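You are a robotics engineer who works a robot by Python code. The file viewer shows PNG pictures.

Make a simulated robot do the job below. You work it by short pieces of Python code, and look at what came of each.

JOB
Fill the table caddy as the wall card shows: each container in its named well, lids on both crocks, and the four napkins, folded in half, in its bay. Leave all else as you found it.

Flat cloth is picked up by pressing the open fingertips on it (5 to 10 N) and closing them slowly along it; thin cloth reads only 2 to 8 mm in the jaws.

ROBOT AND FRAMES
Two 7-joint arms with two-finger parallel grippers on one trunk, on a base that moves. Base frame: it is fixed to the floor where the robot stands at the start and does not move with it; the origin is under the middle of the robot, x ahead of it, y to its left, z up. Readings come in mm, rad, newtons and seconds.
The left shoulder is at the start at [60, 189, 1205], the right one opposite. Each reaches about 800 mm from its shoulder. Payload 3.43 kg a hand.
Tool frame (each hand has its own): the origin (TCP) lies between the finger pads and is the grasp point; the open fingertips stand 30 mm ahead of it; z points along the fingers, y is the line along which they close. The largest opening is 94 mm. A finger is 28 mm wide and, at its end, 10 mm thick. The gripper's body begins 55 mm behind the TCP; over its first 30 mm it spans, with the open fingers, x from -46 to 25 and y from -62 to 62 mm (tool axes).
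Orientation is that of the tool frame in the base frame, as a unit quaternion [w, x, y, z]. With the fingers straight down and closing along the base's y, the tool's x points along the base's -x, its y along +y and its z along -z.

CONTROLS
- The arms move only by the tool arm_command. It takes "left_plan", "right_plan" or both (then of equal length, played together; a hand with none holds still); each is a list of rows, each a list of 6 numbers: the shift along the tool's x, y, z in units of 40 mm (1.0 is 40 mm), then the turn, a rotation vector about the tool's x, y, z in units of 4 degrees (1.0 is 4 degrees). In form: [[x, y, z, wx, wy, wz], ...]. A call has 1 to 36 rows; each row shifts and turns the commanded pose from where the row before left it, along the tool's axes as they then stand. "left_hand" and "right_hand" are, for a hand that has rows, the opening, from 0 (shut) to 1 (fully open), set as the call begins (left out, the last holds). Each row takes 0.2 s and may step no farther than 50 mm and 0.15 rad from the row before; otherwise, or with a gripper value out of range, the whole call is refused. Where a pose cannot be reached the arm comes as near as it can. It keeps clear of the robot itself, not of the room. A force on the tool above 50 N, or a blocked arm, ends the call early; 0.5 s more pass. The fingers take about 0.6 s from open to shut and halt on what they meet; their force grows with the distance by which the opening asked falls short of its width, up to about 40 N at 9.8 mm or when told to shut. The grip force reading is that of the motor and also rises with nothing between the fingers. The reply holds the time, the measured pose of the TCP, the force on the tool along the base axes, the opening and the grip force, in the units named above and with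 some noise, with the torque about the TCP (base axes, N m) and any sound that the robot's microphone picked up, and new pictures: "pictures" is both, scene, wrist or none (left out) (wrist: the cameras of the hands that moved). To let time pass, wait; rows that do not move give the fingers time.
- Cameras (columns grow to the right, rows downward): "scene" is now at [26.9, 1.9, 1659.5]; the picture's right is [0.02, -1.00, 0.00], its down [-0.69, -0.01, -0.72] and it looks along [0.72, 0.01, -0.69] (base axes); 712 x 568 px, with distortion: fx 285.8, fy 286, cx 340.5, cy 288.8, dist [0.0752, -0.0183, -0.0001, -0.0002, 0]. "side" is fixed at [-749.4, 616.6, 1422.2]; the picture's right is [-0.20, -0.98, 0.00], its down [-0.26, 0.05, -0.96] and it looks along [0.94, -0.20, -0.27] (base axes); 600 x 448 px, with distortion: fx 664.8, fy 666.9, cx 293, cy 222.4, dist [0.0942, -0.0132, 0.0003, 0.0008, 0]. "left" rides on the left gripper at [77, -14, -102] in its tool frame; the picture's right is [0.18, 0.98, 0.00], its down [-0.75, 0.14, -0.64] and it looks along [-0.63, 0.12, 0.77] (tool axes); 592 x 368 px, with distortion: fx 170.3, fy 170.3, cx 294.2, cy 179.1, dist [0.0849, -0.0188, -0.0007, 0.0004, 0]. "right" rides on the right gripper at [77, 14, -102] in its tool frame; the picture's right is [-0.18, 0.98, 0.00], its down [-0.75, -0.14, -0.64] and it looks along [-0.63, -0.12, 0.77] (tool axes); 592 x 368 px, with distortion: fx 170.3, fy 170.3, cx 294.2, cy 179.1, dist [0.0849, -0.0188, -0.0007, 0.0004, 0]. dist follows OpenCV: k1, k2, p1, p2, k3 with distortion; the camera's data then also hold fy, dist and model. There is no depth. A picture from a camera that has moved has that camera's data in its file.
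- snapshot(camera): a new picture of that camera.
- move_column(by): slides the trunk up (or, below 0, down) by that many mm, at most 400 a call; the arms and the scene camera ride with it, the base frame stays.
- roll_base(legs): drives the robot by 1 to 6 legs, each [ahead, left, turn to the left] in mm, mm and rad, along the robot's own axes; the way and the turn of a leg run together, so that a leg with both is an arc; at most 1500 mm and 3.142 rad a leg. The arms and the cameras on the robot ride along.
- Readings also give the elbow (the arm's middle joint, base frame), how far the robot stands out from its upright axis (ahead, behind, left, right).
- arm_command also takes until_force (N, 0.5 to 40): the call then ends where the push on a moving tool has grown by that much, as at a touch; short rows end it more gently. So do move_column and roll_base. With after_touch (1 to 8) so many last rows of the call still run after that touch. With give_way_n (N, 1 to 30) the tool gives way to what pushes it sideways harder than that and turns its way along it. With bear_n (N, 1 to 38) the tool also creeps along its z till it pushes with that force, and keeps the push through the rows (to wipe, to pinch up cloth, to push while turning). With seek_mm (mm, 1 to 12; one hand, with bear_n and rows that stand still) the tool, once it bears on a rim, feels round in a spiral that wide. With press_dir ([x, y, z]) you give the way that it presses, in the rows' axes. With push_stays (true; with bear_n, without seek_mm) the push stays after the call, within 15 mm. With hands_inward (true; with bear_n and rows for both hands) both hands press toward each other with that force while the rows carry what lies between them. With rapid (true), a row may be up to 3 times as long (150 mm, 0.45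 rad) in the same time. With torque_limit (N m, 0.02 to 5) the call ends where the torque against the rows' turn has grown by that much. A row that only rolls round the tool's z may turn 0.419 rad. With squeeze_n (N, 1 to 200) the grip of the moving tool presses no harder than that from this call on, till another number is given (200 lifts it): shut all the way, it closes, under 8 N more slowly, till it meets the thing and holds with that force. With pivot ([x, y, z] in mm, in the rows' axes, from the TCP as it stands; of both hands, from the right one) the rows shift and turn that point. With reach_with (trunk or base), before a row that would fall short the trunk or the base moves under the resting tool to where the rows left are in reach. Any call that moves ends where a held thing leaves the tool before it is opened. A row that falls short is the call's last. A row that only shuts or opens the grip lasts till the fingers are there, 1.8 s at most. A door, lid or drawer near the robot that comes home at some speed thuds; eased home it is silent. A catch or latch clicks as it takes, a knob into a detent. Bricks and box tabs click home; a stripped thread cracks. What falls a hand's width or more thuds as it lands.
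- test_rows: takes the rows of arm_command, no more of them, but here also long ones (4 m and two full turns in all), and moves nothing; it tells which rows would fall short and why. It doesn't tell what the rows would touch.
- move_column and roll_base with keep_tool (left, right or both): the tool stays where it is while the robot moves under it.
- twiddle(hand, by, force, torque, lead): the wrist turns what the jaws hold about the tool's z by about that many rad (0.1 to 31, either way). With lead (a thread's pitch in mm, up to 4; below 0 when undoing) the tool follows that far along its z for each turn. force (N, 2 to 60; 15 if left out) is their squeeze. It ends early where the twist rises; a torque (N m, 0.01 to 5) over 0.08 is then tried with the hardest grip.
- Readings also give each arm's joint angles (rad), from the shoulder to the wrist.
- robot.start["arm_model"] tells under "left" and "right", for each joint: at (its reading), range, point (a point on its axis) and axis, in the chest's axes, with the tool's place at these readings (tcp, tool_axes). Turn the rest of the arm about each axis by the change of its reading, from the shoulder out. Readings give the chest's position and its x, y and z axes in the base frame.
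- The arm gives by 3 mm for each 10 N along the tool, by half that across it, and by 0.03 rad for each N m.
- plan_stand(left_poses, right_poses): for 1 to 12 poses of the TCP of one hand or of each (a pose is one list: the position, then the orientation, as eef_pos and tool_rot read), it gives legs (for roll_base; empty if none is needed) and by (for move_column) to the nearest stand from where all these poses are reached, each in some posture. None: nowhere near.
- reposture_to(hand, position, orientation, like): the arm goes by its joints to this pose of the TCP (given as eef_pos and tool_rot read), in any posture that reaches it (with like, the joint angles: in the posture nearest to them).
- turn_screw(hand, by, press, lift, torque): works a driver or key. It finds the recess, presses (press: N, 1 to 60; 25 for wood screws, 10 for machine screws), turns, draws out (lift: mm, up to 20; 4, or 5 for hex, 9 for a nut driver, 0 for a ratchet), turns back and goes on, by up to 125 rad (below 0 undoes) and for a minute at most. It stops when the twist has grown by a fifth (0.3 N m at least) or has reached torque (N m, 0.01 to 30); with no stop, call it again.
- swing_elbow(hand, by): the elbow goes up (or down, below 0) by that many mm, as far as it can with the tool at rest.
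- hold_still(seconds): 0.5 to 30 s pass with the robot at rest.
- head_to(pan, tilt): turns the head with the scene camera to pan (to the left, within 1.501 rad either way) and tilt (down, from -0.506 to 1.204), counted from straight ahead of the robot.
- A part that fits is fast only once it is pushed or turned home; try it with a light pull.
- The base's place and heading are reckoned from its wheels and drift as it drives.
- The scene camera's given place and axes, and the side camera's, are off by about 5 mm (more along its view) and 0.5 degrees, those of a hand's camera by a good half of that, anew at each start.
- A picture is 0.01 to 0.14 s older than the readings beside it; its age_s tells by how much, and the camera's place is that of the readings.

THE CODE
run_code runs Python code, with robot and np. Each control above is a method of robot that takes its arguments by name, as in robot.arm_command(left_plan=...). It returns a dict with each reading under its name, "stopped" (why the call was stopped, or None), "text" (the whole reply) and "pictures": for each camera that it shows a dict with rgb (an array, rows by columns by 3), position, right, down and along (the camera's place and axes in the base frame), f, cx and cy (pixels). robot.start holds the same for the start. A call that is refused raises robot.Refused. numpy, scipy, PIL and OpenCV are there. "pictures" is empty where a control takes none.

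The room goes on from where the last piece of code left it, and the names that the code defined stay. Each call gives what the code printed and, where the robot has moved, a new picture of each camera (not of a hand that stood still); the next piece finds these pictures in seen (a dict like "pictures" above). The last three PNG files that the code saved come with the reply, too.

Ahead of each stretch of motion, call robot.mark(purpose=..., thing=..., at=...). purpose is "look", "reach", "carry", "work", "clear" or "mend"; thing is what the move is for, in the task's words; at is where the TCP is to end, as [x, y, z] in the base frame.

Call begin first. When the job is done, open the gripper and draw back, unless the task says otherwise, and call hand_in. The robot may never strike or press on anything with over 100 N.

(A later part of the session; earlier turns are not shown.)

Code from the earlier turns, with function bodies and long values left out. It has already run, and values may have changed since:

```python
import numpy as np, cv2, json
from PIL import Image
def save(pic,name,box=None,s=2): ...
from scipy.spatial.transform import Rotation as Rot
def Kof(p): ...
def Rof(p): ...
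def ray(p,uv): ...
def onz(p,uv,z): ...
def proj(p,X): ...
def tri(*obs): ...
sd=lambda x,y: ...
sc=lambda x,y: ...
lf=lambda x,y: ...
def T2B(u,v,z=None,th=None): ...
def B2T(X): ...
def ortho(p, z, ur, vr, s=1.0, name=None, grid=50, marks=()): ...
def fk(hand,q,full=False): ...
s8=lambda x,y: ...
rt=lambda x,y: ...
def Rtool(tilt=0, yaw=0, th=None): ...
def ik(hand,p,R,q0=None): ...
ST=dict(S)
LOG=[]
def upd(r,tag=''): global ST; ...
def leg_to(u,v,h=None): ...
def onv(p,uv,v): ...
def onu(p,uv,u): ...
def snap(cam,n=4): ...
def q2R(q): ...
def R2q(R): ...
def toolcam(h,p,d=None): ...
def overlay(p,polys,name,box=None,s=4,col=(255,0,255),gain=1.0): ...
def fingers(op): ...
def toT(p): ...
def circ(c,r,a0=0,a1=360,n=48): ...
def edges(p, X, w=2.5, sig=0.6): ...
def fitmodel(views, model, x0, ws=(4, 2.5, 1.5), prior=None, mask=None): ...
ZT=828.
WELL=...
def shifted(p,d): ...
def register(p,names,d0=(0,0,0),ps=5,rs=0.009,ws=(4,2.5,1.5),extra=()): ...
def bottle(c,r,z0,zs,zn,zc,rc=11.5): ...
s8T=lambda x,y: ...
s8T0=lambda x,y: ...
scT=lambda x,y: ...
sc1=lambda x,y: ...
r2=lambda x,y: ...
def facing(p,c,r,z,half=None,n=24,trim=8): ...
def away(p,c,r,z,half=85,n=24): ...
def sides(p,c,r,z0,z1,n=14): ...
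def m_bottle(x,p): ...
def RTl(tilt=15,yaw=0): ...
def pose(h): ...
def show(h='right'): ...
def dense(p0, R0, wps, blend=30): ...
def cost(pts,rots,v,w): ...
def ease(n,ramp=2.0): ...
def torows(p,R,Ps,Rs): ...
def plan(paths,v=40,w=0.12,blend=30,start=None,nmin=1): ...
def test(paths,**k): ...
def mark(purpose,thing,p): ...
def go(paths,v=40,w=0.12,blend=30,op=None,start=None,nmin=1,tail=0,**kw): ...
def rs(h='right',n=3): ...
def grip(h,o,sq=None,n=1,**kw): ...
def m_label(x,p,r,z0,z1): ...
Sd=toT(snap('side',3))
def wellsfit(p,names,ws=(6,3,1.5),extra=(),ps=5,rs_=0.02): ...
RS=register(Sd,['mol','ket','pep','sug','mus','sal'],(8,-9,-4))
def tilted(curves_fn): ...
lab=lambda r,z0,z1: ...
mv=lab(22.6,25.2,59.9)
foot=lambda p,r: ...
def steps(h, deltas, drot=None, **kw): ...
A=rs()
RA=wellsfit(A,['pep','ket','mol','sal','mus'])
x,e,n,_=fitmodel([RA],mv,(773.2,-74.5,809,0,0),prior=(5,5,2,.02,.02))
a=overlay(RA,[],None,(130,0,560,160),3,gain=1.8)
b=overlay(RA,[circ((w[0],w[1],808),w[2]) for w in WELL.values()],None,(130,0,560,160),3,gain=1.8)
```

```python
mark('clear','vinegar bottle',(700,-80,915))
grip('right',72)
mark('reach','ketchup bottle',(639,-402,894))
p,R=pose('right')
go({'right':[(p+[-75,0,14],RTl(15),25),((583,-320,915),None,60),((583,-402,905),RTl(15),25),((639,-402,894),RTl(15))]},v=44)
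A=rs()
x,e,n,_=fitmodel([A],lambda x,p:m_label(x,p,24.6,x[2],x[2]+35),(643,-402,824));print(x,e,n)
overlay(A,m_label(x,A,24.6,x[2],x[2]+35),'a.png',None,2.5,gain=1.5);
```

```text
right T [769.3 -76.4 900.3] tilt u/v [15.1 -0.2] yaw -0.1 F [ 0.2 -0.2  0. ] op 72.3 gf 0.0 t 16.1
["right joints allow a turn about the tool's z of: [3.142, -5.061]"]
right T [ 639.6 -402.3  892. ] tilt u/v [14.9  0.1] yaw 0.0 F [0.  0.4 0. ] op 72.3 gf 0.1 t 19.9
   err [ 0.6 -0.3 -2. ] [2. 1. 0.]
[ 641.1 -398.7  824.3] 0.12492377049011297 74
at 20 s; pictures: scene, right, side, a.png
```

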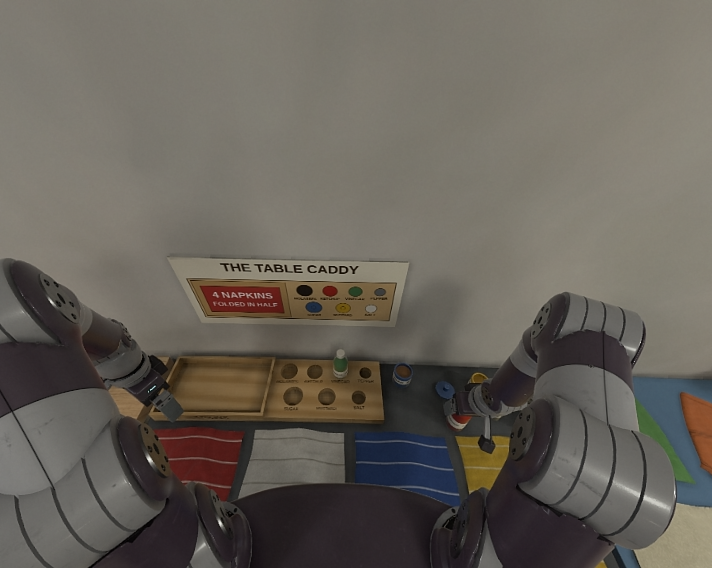

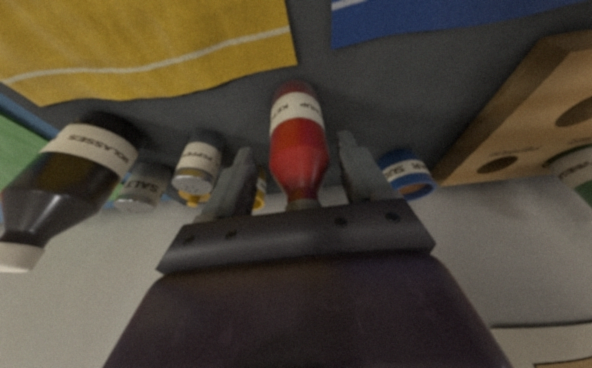

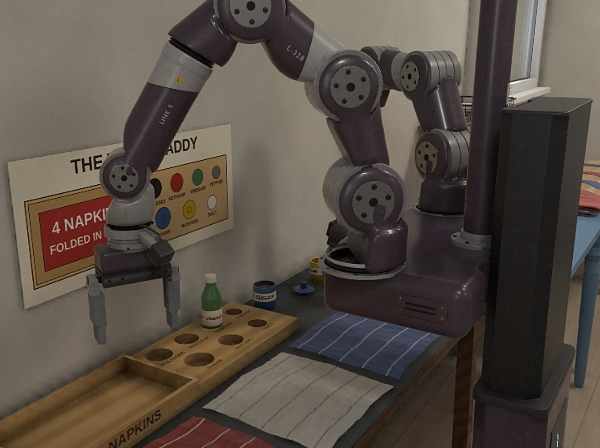

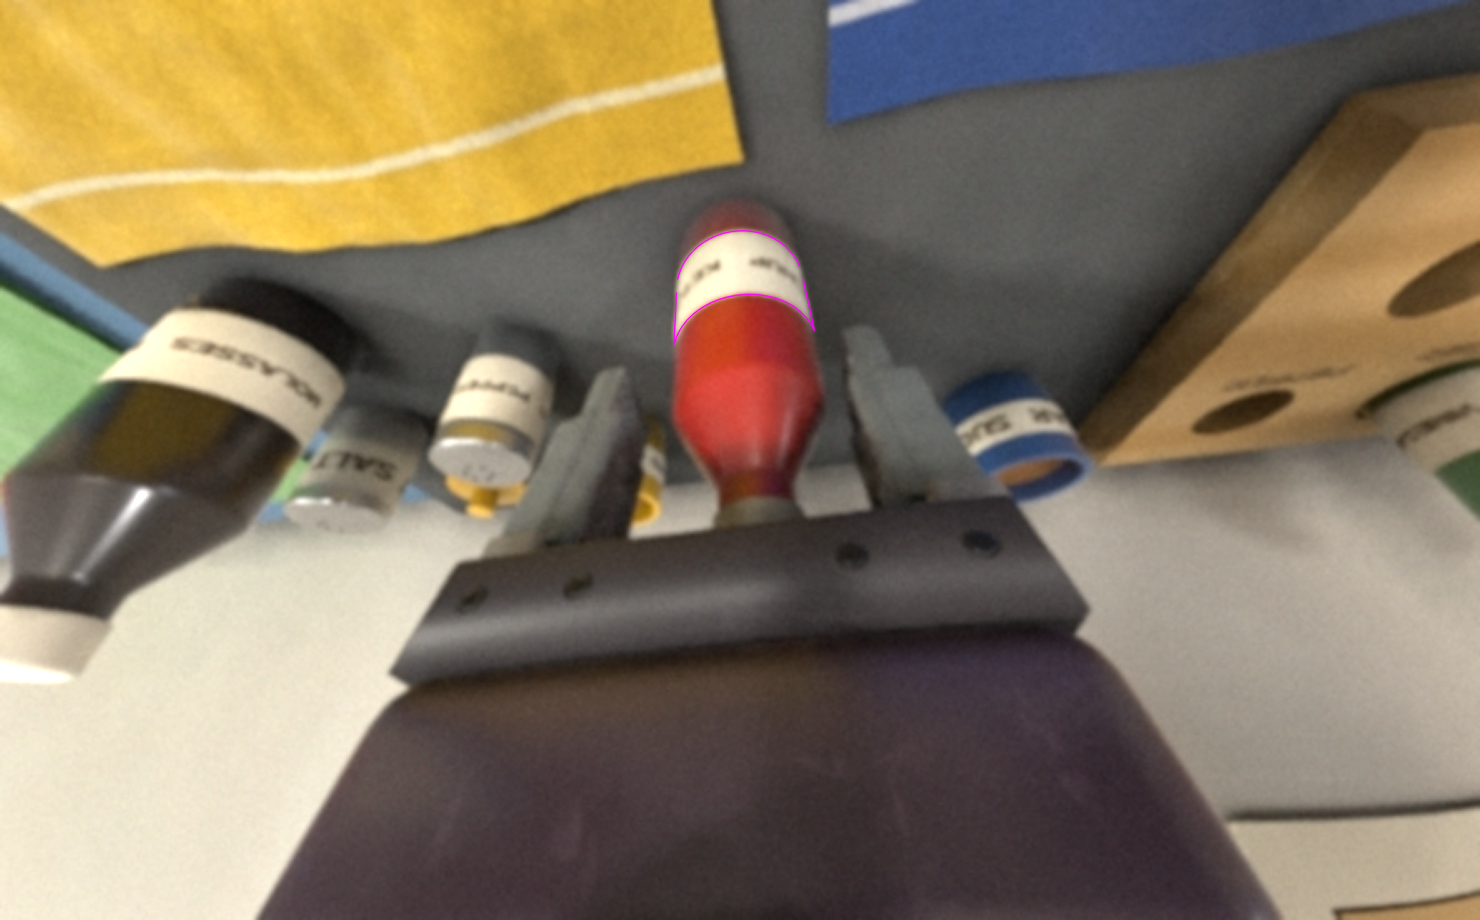

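```python
KA=A
xm,e,n,_=fitmodel([A],lambda x,p:m_label(x,p,26.6,x[2],x[2]+35),(640,-608,824));print('mol',xm,e,n)
mark('reach','ketchup bottle',(637,-398.7,893))
steps('right',[(-2.5,3.5,1),(0,0,0)],right_hand=0,squeeze_n=20)
A=rs()
x,e,n,_=fitmodel([A],lambda x,p:m_label(x,p,24.6,x[2],x[2]+35),(641,-399,824));print(x,e,n)
```

```text
mol [ 637.6 -604.   820.7] 0.22336421575541232 74
stopped: None
right T [ 636.2 -399.5  892.7] tilt u/v [15.   0.1] yaw 0.0 F [ 0.4 -0.  -0.1] op 53.4 gf 0.0 t 20.8
   moved [-3.4  2.7  0.7]
[ 641.1 -399.   824.6] 0.16747658780021962 72
at 21 s; pictures: scene, right, side
```

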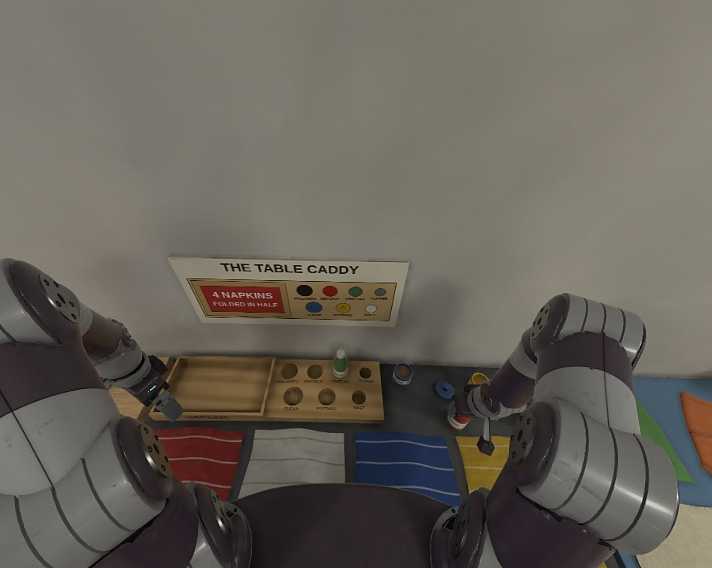

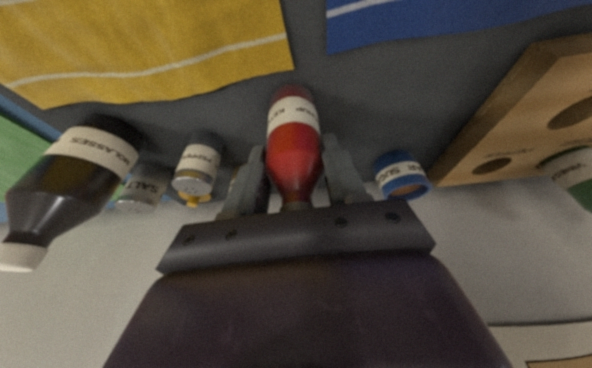

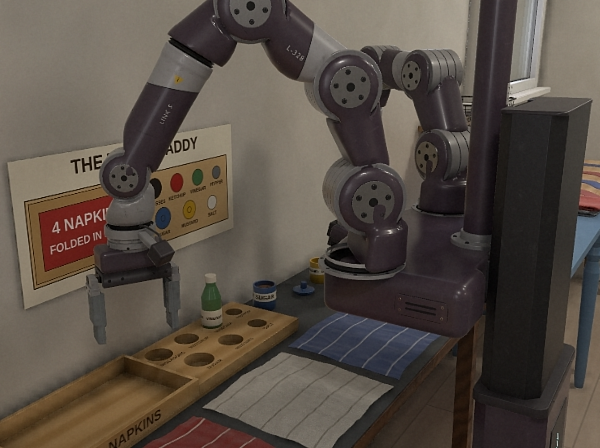

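```python
grip('right',0,20)
assert 44<ST['right_opening']<50 and ST['right_grasp_force']>15
p,Rg=pose('right');o=np.array([641.1,-399.0])-p[:2]
tgt=np.array([773.5+2-o[0],6.8-1.5-o[1],p[2]+36])
mark('carry','ketchup bottle to its well',tgt-[0,0,27])
go({'right':[(p+[0,0,56],Rg,28),((680,tgt[1]-15,p[2]+56),Rg,45),(tgt+[-45,0,17],Rg),(tgt+[0,0,12],Rg,8),(tgt,Rg)]},v=40,tail=1)
def hover(name,model,free,zfoot,freeS=None,box=(200,30,420,190),use_side=True,rfoot=None):
    global RA,RS,A
    A=rs();w=WELL[name]
    RA=wellsfit(A,free,extra=[circ((*w[:2],ZT),w[2],140,220,14)])
    vs=[RA]
    if use_side:
        RS=register(toT(snap('side',3)),freeS or free,(8,-9,-4));vs.append(RS)
    for v_ in([RA],vs):
        x,e,n,_=fitmodel(v_,model,(w[0],w[1],zfoot,-.005,-.005),ws=(5,3,1.5),prior=(5,5,2,.02,.02));print('foot',np.round(x[:3],2),'lean',np.round(x[3:]*1000),round(e,2),n)
    print('to go',np.round(np.array([w[0],w[1],808])-x[:3],2))
    ws_=[circ((a[0],a[1],ZT),a[2]) for a in WELL.values()]
    ft=lambda p:[facing(p,x,rfoot or w[2]-1.5,x[2])]
    a=overlay(RA,model(x,RA)+ft(RA)+ws_,None,box,4,gain=1.4)
    if use_side:
        c=proj(RS,[[w[0],w[1],850]])[0].astype(int)
        b=overlay(RS,model(x,RS)+ft(RS)+ws_,None,(c[0]-30,c[1]-40,c[0]+30,c[1]+40),8,gain=1.6)
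        H=max(a.shape[0],b.shape[0]);a=np.hstack([np.pad(i,((0,H-i.shape[0]),(0,0),(0,0))) for i in(a,b)])
    Image.fromarray(a).save('a.png');return x
x=hover('ket',lab(24.6,25.2,60),['mol','sug','mus','pep'],836,['mol','sug','mus','sal'])
```

```text
right T [ 636.3 -398.8  892.8] tilt u/v [15.2 -0.1] yaw -0.1 F [-0.5  0.6  1.9] op 47.4 gf 19.4 t 22.1
["right joints allow a turn about the tool's z of: [2.094, -3.84]"]
right T [769.1   6.9 930. ] tilt u/v [15.1  0. ] yaw 0.3 F [ 0.1  0.1 -2.2] op 47.4 gf 19.6 t 25.7
   err [-1.6  1.4  1.2] [-0.  2.  6.]
reg [-6.1 -0.6  0.9] [ 1.9 -8.2  4.8] 0.13
reg [  2.9 -10.8  -2.9] [ 2.4 -0.5 -3.2] 0.11
foot [769.5   7.2 837. ] lean [  7. -17.] 0.17 79
foot [769.5   7.2 837.3] lean [  5. -14.] 0.24 145
to go [  4.   -0.4 -29.3]
at 26 s; pictures: scene, right, side, a.png
```

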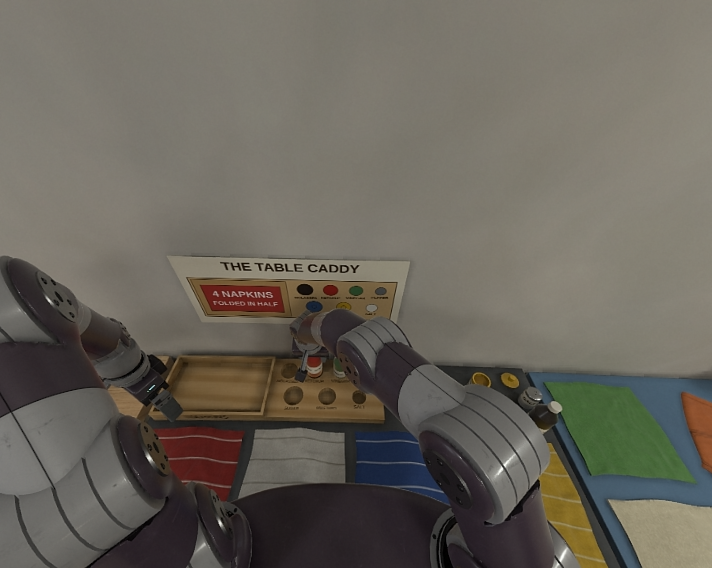

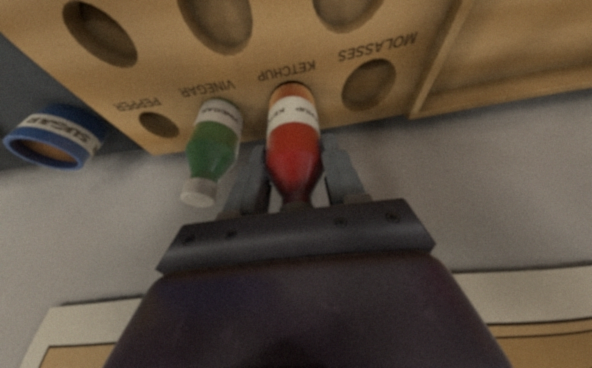

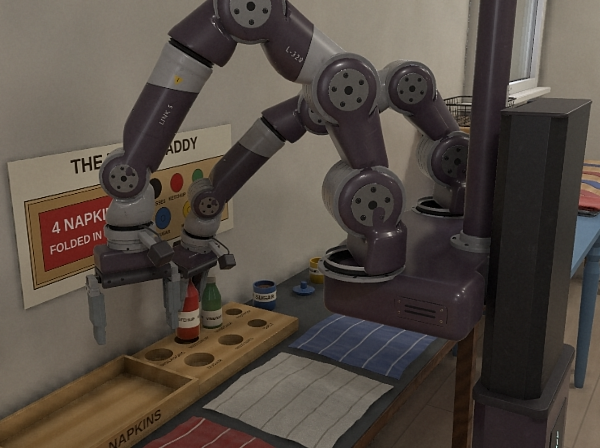

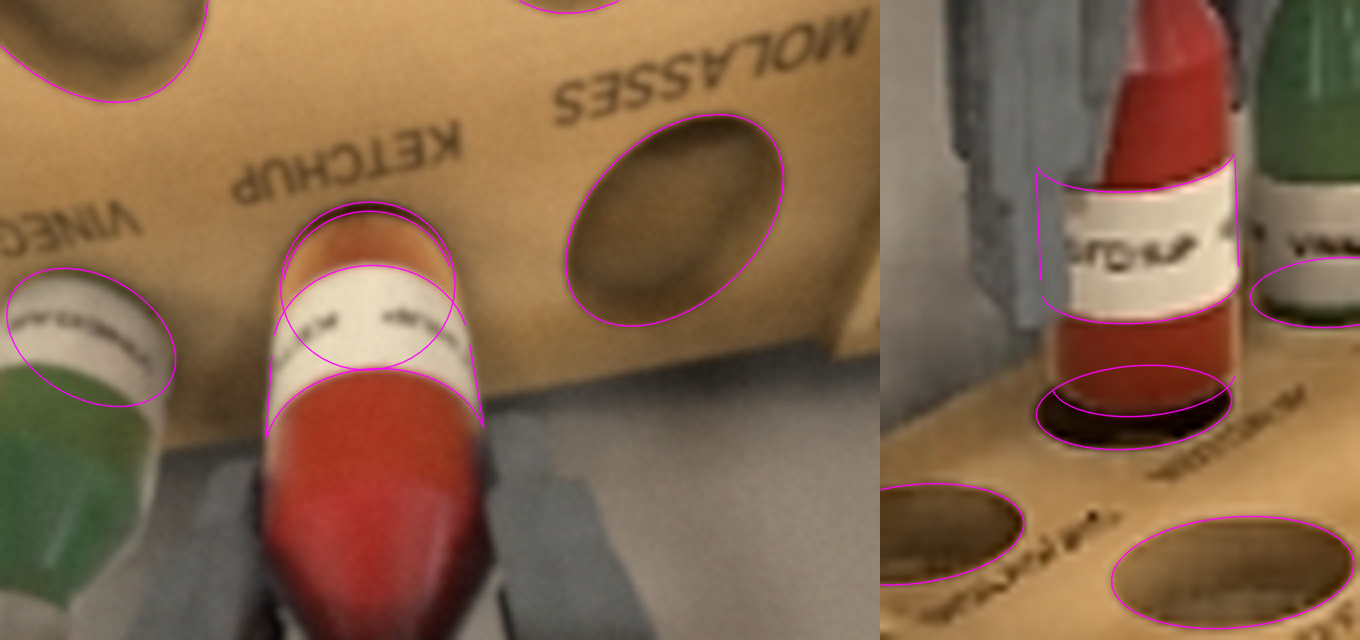

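```python
def insert(name,x,thing,f=6):
    w=WELL[name];d=np.array([w[0],w[1],808])-x[:3];p=pose('right')[0]
    mark('carry',thing+' into its well',p+d)
    gap=x[2]-ZT;n=int(np.ceil((-d[2]+5-gap*.45)/3))
    r=steps('right',[(d[0]*.65,d[1]*.65,-gap*.2),(d[0]*.35,d[1]*.35,-gap*.25)]+[(0,0,-3)]*n,until_force=f)
    print('foot now',x[:3]+pose('right')[0]-p);return r
insert('ket',x,'ketchup bottle');
```

```text
stopped: stopped in row 13 (right hand): the force on the tool changed by as much as was asked; the commanded pose now lies on the row's line, as far along as the tool got
["stopped in row 13 (right hand): the force on the tool changed by as much as was asked; the commanded pose now lies on the row's line, as far along as the tool got"]
right T [773.9   6.4 901.3] tilt u/v [15.2  0.1] yaw 0.0 F [ 0.   0.3 -2.1] op 47.4 gf 18.8 t 28.7
   moved [  4.8  -0.5 -28.7]
foot now [774.3   6.6 808.6]
at 29 s; pictures: scene, right, side
```

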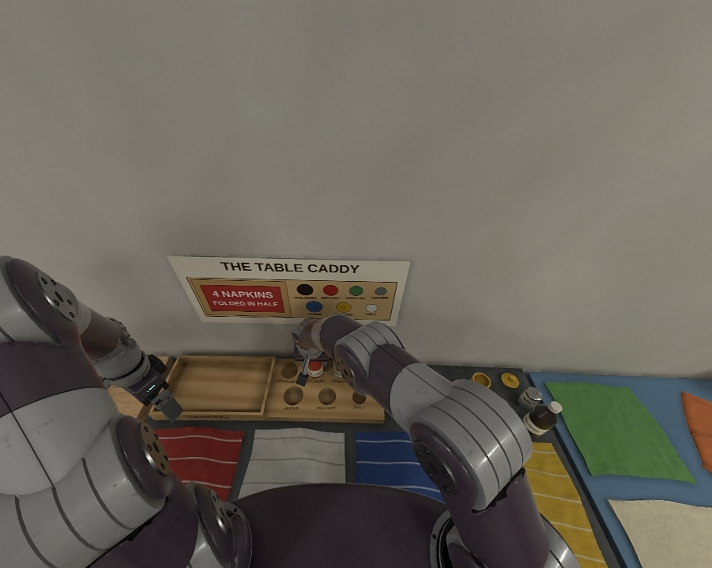

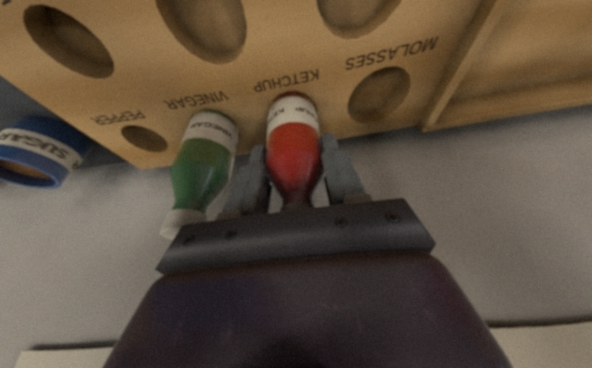

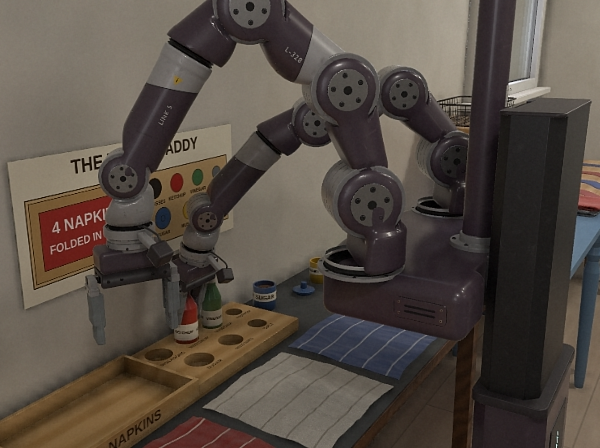

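```python
mark('clear','ketchup bottle',(695,5,915))
grip('right',67)
mark('reach','molasses bottle',(633,-604,895))
p,R=pose('right')
go({'right':[(p+[-85,0,14],RTl(15),25),((575,-480,915),None,80),((578,-604,905),RTl(15))]},v=46)
A=rs();MA=A
x,e,n,_=fitmodel([A],lambda x,p:m_label(x,p,26.6,x[2],x[2]+35),(637,-604,824));print(x,e,n)
overlay(A,m_label(x,A,26.6,x[2],x[2]+35),'a.png',None,2.5,gain=1.5);
```

```text
right T [773.8   6.4 901.5] tilt u/v [15.2 -0. ] yaw 0.0 F [ 0.1 -0.1  0.1] op 67.5 gf 0.1 t 29.3
["right joints allow a turn about the tool's z of: [1.92, -4.712]"]
right T [ 578.8 -605.2  902.3] tilt u/v [15.   0.6] yaw 0.2 F [ 0.1  0.1 -0.2] op 67.5 gf 0.0 t 33.3
   err [ 0.8 -1.2 -2.7] [10.  0.  3.]
[ 634.7 -600.4  824.2] 0.1455695655359716 70
at 33 s; pictures: scene, right, side, a.png
```

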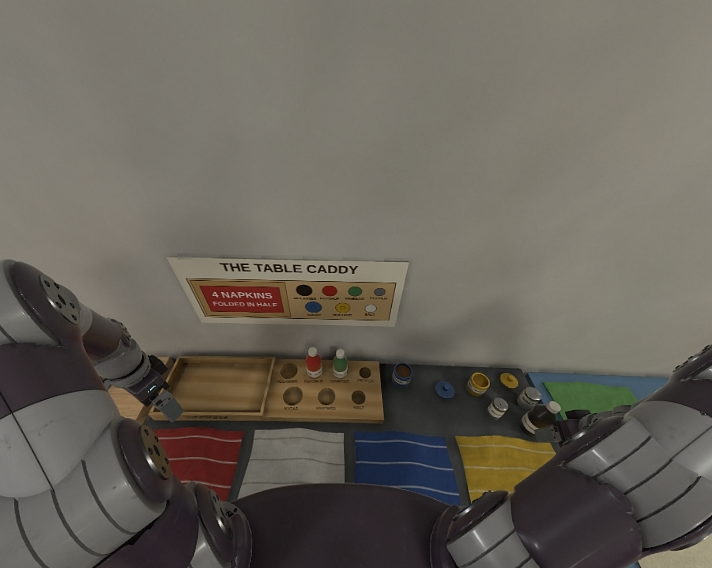

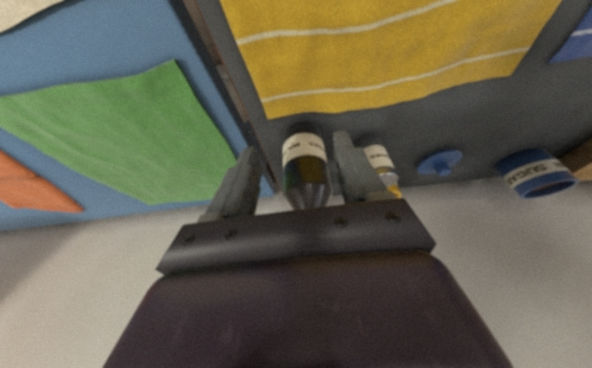

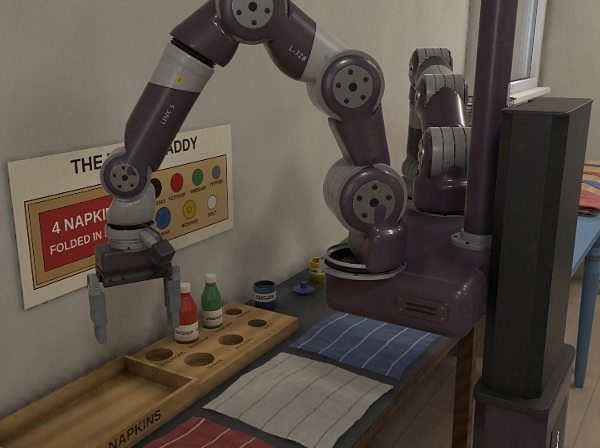

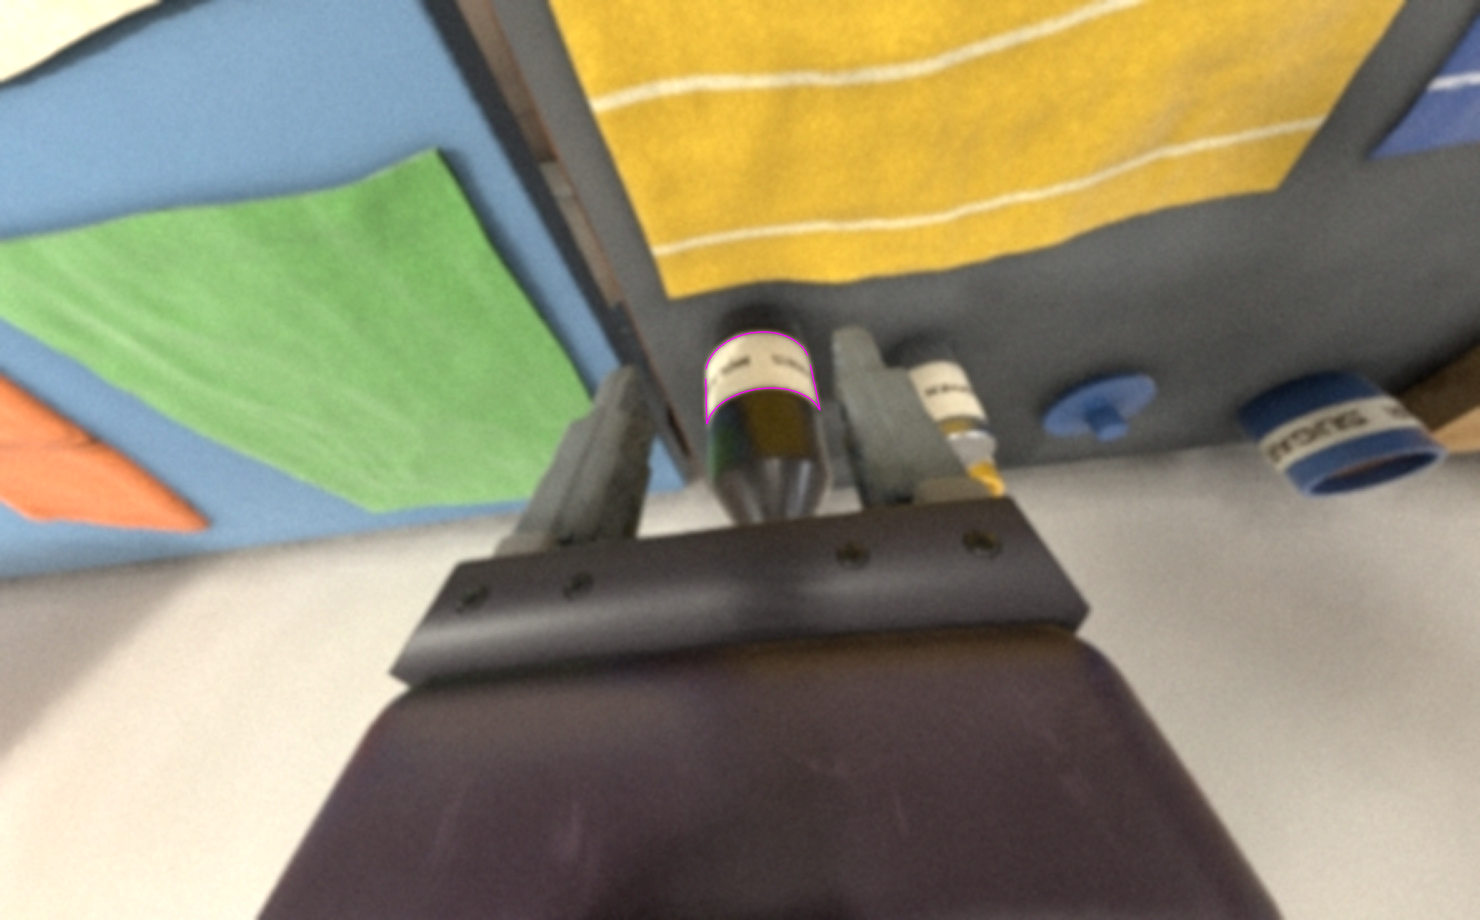

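```python
show('right')
# a clear scene view of the remaining containers while the arm is aside
SC3=register(toT(snap('scene',4)),['mol','pep','sug','mus','sal'],(-9,-11,-7))
SD3=register(toT(snap('side',4)),['mol','pep','sug','mus','sal'],(8,-9,-4))
mark('reach','molasses bottle',(630,-600.4,896))
p,R=pose('right')
go({'right':[((598,-600.4,900),RTl(15)),((630,-600.4,896),RTl(15))]},v=25,op={'right':72})
grip('right',0,20)
A=rs()
x,e,n,_=fitmodel([A],lambda x,p:m_label(x,p,26.6,x[2],x[2]+35),(635,-600,824));print(x,e,n);XMa=x
overlay(A,m_label(x,A,26.6,x[2],x[2]+35),'a.png',None,2.5,gain=1.5);
```

```text
right T [ 578.8 -605.2  902.3] tilt u/v [15.   0.6] yaw 0.2 F [ 0.1  0.1 -0.2] op 67.5 gf 0.0 t 33.3
reg [14.2 -1.4 -1.2] [-11.1  24.4   0.2] 0.12
reg [ 7.2 -8.8 -4.3] [ 1.2  0.1 -6.3] 0.12
["right joints allow a turn about the tool's z of: [1.571, -4.712]"]
right T [ 629.9 -601.2  895.7] tilt u/v [14.8 -0.1] yaw 0.1 F [0.1 0.1 0.3] op 72.3 gf 0.1 t 34.6
   err [-0.1 -0.8 -0.3] [-2.  3.  2.]
right T [ 629.8 -601.1  895.1] tilt u/v [14.9 -0. ] yaw -0.1 F [0.1 0.5 0.1] op 51.2 gf 20.1 t 36.1
[ 635.8 -601.4  823. ] 0.15667550737603803 72
at 36 s; pictures: scene, right, side, a.png
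```

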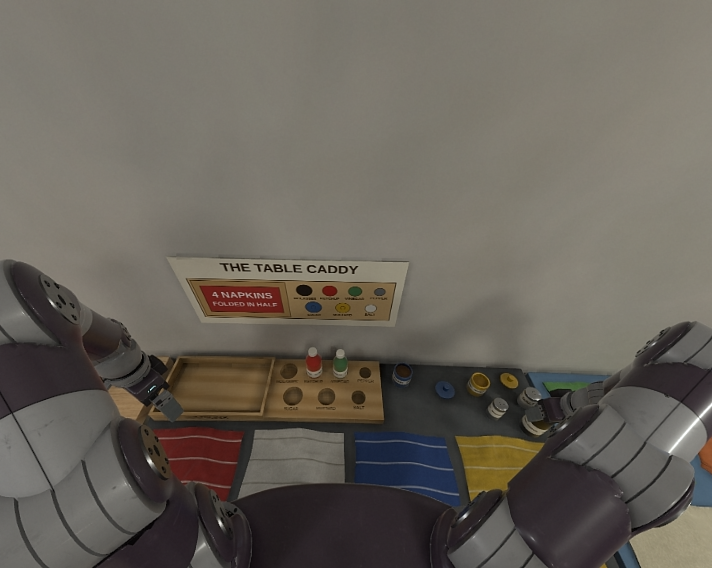

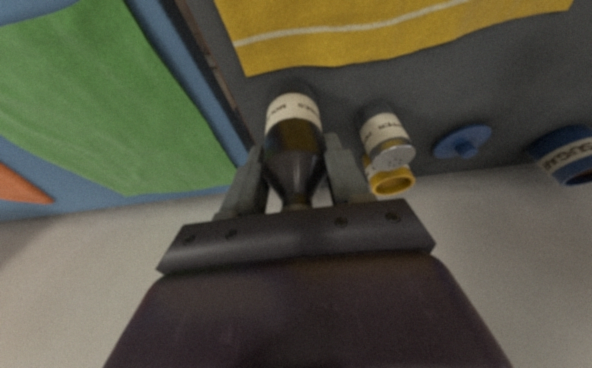

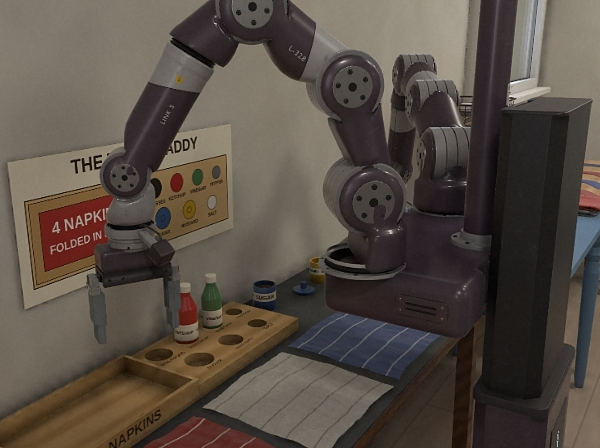

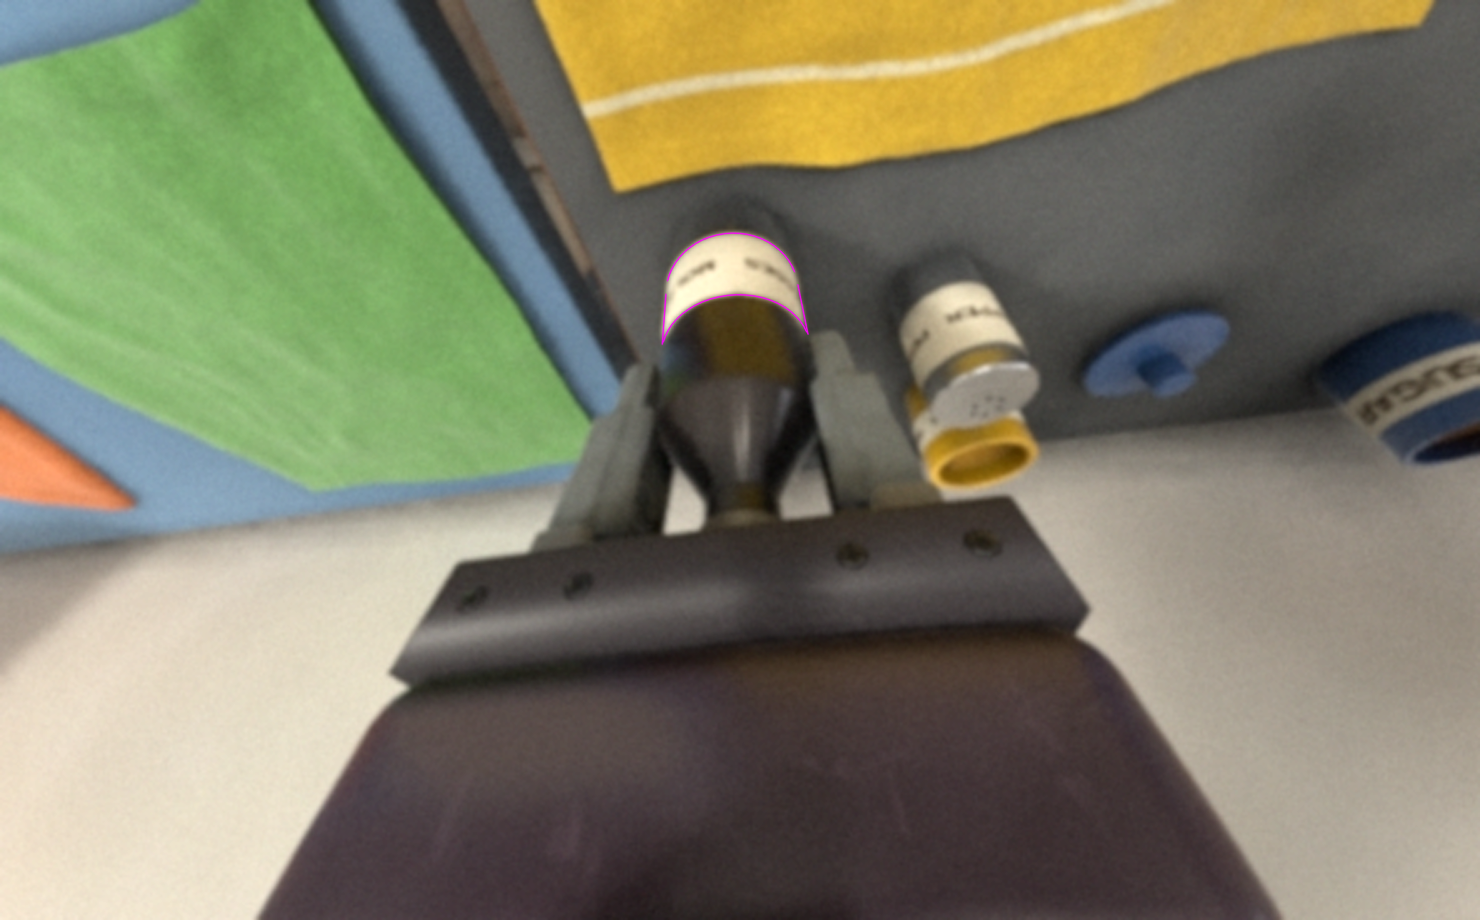

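```python
MB=A
p,Rg=pose('right');o=XMa[:2]-p[:2]
tgt=np.array([773.8+4-o[0],88-1-o[1],p[2]+37])
pth={'right':[(p+[-6,0,95],Rg,40),((630,-330,p[2]+85),Rg,80),((680,tgt[1]-12,p[2]+58),Rg,45),(tgt+[-45,0,17],Rg),(tgt+[0,0,12],Rg,8),(tgt,Rg)]}
rows=test(pth,v=42)
mark('carry','molasses bottle to its well',tgt-[0,0,28])
go(pth,v=42,tail=1)
x=hover('mol',lab(26.6,25.2,60),['sug','mus','pep'],836,['sug','mus','sal'],use_side=False)
```

```text
23 rows: every row is in reach
STOPPED: stopped in row 5 (right hand): the held thing left the tool; the commanded pose is now the measured one
["right joints allow a turn about the tool's z of: [1.396, -4.887]", 'stopped in row 5 (right hand): the held thing left the tool; the commanded pose is now the measured one']
right T [ 625.5 -547.7  988. ] tilt u/v [14.7 -0.2] yaw -0.0 F [ 0.2 -0.2  0. ] op 21.4 gf 0.0 t 37.9
   err [-146.3 -634.9   55.9] [-3.  3.  2.]
reg [-3.3 -4.3 -1.9] [ -7.7 -18.1   3.7] 0.11
foot [773.8  88.  836. ] lean [-5. -5.] 0.0 5
foot [773.8  88.  836. ] lean [-5. -5.] 0.0 5
to go [  0.   0. -28.]
at 38 s; pictures: scene, right, side, a.png
```

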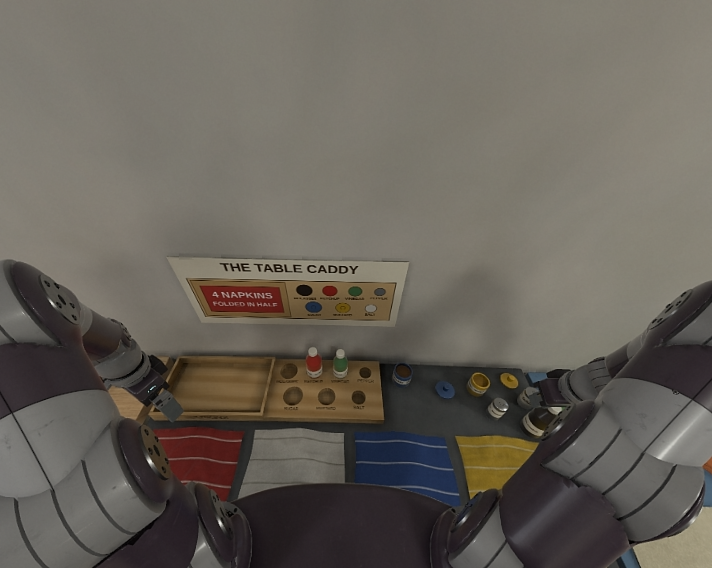

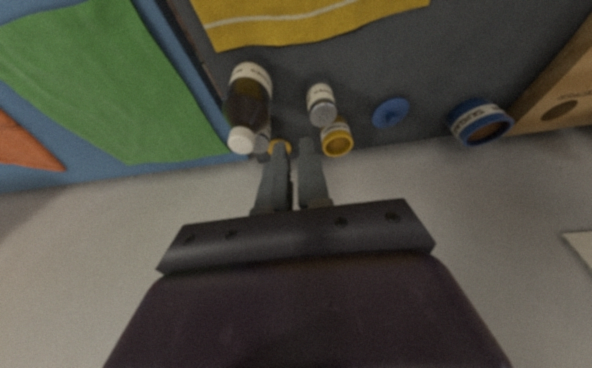

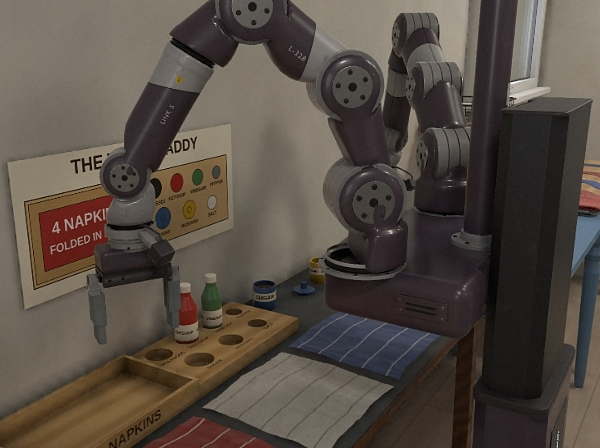

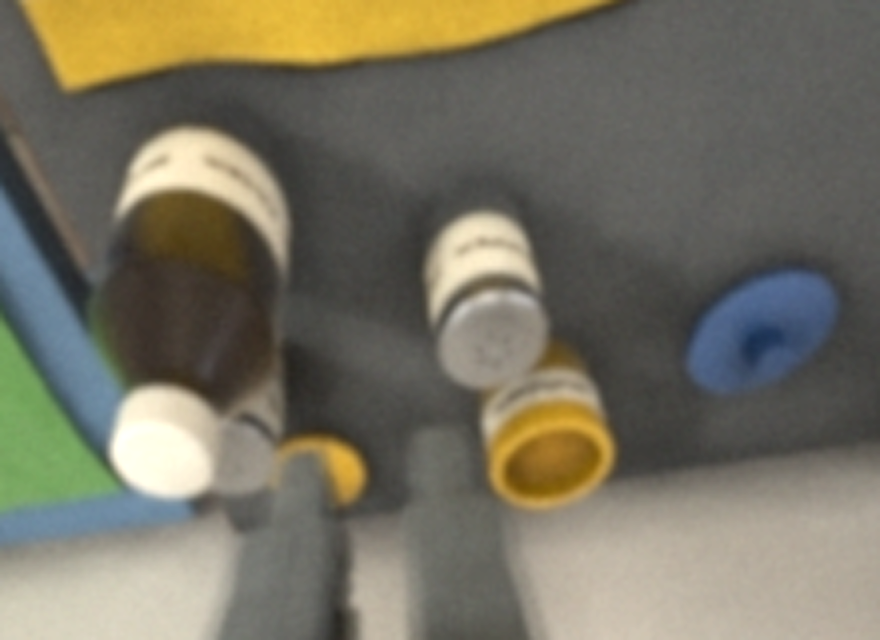

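```python
print(LOG[-1][1]['text'])
A=rs();MC=A
x,e,n,_=fitmodel([A],lambda x,p:m_label(x,p,26.6,x[2],x[2]+35),(636,-601,823));print(x,e,n)
SC4=register(toT(snap('scene',4)),['mol','pep','sug','mus','sal'],(-9,-11,-7))
a=overlay(SC3,[],None,(485,385,570,445),8,gain=1.6);b=overlay(SC4,[],None,(485,385,570,445),8,gain=1.6)
Image.fromarray(np.hstack([a,b])).save('b.png')
a=overlay(A,m_label((635.8,-601.4),A,26.6,823,858)+[facing(A,(635.8,-601.4),26,799)],None,(200,30,360,170),4,gain=2.2)
b=overlay(MB,[],None,(215,60,375,200),4,gain=2.2)
Image.fromarray(np.hstack([a,b])).save('a.png')
overlay(KA,[],'c.png',(0,90,170,280),5,gain=2.4);
```

```text
t: 37.9
left_eef_pos: [173.6, 659.8, 1041.2]
left_tool_rot: [0.002, -0.144, 0.99, 0.002]
left_ft_force: [0.0, 0.0, 0.1]
left_torque: [0.02, -0.02, 0.01]
left_opening: 94.1
left_grasp_force: 0.1
left_joint angles: [0.702, 0.218, 0.494, 1.878, 0.009, 0.546, -1.227]
left_elbow: [160.9, 487.1, 1459.0]
right_eef_pos: [827.9, 76.0, 988.0]
right_tool_rot: [0.118, -0.391, 0.911, 0.049]
right_ft_force: [0.3, 0.0, 0.0]
right_torque: [0.0, 0.05, 0.02]
right_opening: 21.4
right_grasp_force: 0.0
right_joint angles: [0.876, 0.705, 0.009, 2.042, -2.4, -0.29, 1.559]
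right_elbow: [657.0, 46.9, 1424.9]
right joints allow a turn about the tool's z of: [1.396, -4.887]
trunk travel left (down, up): [-779.0, 211.0]
robot x, y, heading: [248.4, 150.6, 0.811]
stands out: [380.0, 250.0, 460.0, 520.0]
chest position: [247.8, 150.2, 1206.2]
chest axes: [[0.6902, 0.7236, -0.0011], [-0.7236, 0.6902, 0.0002], [0.0009, 0.0007, 1.0]]
head pan, tilt: [0.019, 0.766]
stopped in row 5 (right hand): the held thing left the tool; the commanded pose is now the measured one
[ 632.  -600.7  827.9] 0.22102285744061032 70
reg [14.2 -1.  -1.1] [-11.7  24.4   0.5] 0.12
at 39 s; pictures: b.png, a.png, c.png
```

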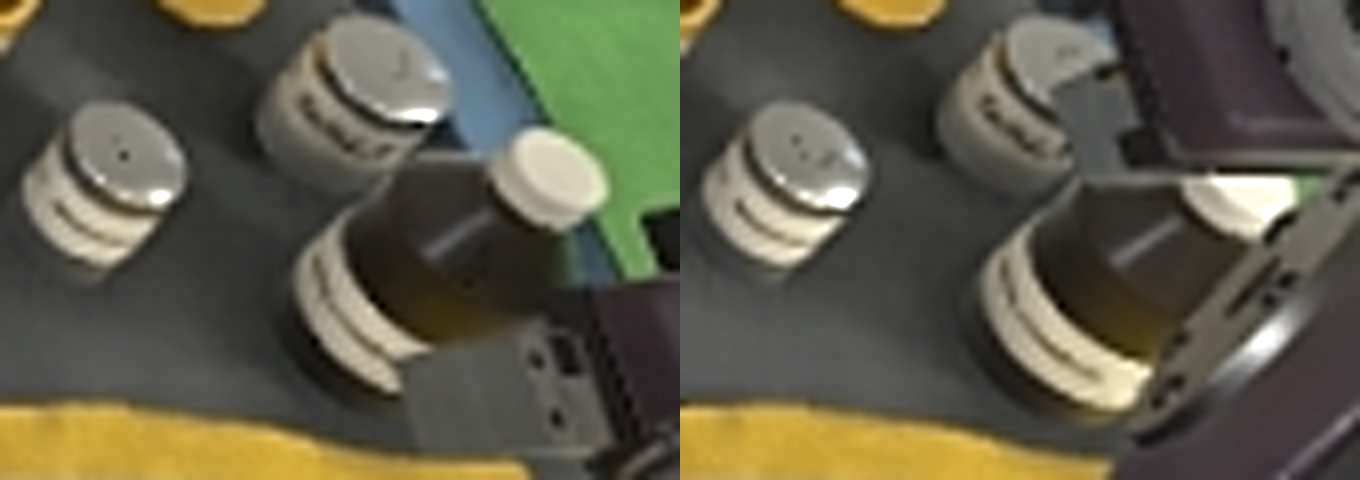

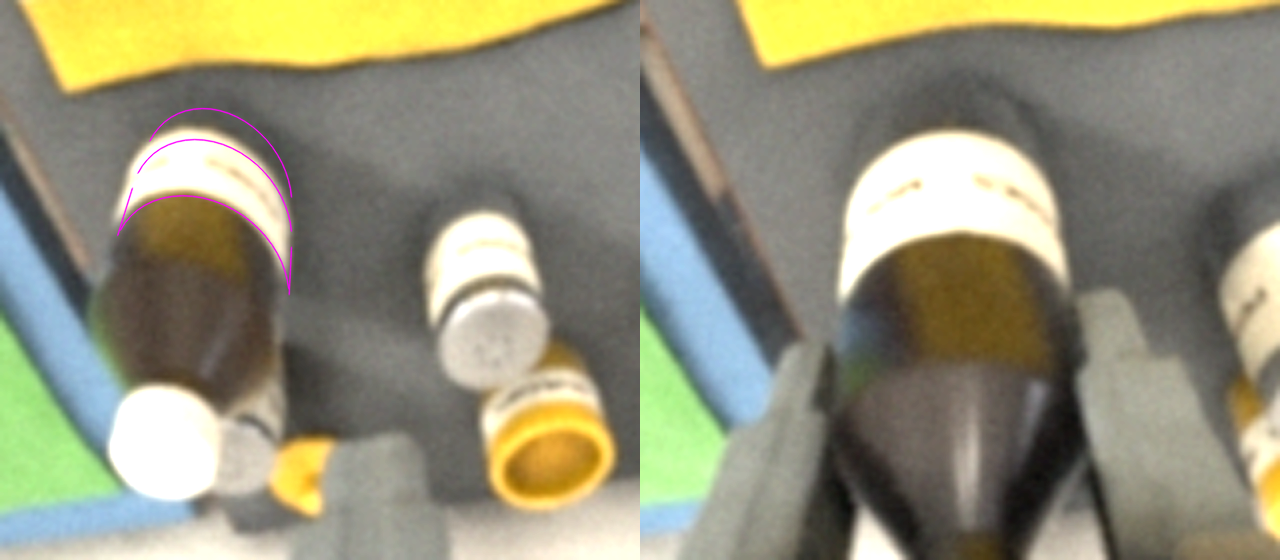

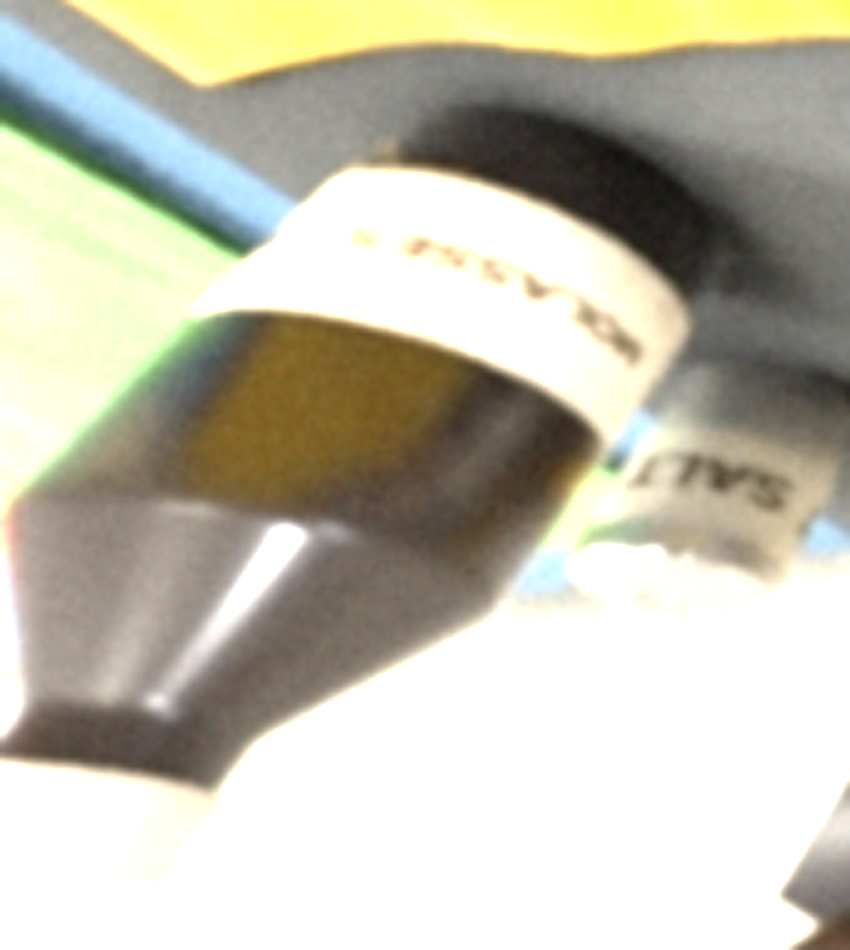

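```python
for t,r in LOG:
    if 'right_joint angles' in r: print(t,r['t'],B2T(r['right_eef_pos']),r['right_joint angles'],r['right_elbow'][2],r['chest position'][2])
A=rs();MC=A
mm=lab(26.6,25.2,60)
SC4=register(toT(snap('scene',4)),['mol','pep','sug','mus','sal'],(-9,-11,-7))
x,e,n,_=fitmodel([A],mm,(632,-601,801,0,0),prior=(10,10,10,.03,.03));print(x[:3],x[3:]*1000,e,n)
x1,e,n,_=fitmodel([A],lambda x,p:m_label(x,p,26.6,824,859),(630,-601));print(x1,e,n)
x2,e,n,_=fitmodel([A],lambda x,p:[circ((x[0],x[1],937),12.3,-100,100)],(630,-601));print('cap',x2,e,n)
for P_ in (SC3,SC4):
    x3,e,n,_=fitmodel([P_],lambda x,p:[facing(p,x,26.6,822,50),facing(p,x,26.6,857,50)],(641,-610));print('scene',x3,e,n)
overlay(A,m_label(x1,A,26.6,824,859)+[circ((x1[0],x1[1],937),12.3)],'a.png',(200,30,360,170),7,gain=1.6);
```

```text
arc 2.6 [ 397.7 -238.4  937.6] [-0.124, 0.382, 0.593, 2.136, -0.005, 0.037, 0.127] 1413.1 1204.4
in 4.6 [ 590.4 -233.5  936.7] [-0.124, 0.384, 0.593, 2.135, -0.003, 0.038, 0.127] 1412.0 1204.5
go 7.2 [ 648.3 -273.1  891.1] [0.035, 0.597, 0.621, 2.032, -0.03, -0.374, -0.009] 1361.8 1208.2
grip 9.2 [ 647.2 -273.2  891.7] [0.037, 0.593, 0.625, 2.035, -0.031, -0.38, -0.009] 1362.9 1208.2
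go 11.9 [769.8 -73.4 929.2] [-0.469, 1.072, -0.237, 1.887, 2.55, -0.216, -2.105] 1361.0 1204.1
steps 15.0 [769.9 -75.3 899.9] [-0.466, 1.138, -0.211, 1.85, 2.384, -0.175, -1.941] 1339.2 1204.1
grip 16.1 [769.3 -76.4 900.3] [-0.464, 1.134, -0.209, 1.852, 2.382, -0.173, -1.939] 1340.2 1204.1
go 19.9 [ 639.6 -402.3  892. ] [0.508, 0.438, 0.876, 1.756, -0.689, -0.202, 0.187] 1357.9 1207.2
steps 20.8 [ 636.2 -399.5  892.7] [0.504, 0.414, 0.904, 1.756, -0.667, -0.208, 0.168] 1358.9 1207.2
grip 22.1 [ 636.3 -398.8  892.8] [0.503, 0.405, 0.916, 1.752, -0.656, -0.209, 0.159] 1359.0 1207.2
go 25.7 [769.1   6.9 930. ] [-0.625, 0.602, 0.988, 0.771, -0.281, 0.579, 0.84] 1296.9 1203.9
steps 28.7 [773.9   6.4 901.3] [-0.618, 0.7, 0.972, 0.724, -0.293, 0.545, 0.85] 1274.9 1203.8
grip 29.3 [773.8   6.4 901.5] [-0.618, 0.702, 0.97, 0.723, -0.291, 0.546, 0.85] 1274.9 1203.9
go 33.3 [ 578.8 -605.2  902.3] [1.07, 0.92, 0.133, 1.81, -2.155, -0.283, 1.115] 1352.1 1206.2
go 34.6 [ 629.9 -601.2  895.7] [0.951, 1.012, 0.044, 1.749, -2.274, -0.278, 1.353] 1339.1 1206.2
grip 36.1 [ 629.8 -601.1  895.1] [0.953, 1.011, 0.049, 1.749, -2.26, -0.276, 1.344] 1338.1 1206.2
go 37.9 [ 625.5 -547.7  988. ] [0.876, 0.705, 0.009, 2.042, -2.4, -0.29, 1.559] 1424.9 1206.2
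reg [14.2 -1.1 -1.1] [-11.6  24.4   0.5] 0.12
[ 633.1 -601.6  795.3] [ 30.9 -14. ] 0.16516922370852827 74
[ 633.4 -601.6] 0.2793841339877056 66
cap [ 635.  -603.5] 0.13708890454526312 48
scene [ 640.2 -608.5] 0.1039558212555364 46
scene [ 638.3 -609.7] 0.11821641538980855 48
at 39 s; pictures: a.png
```

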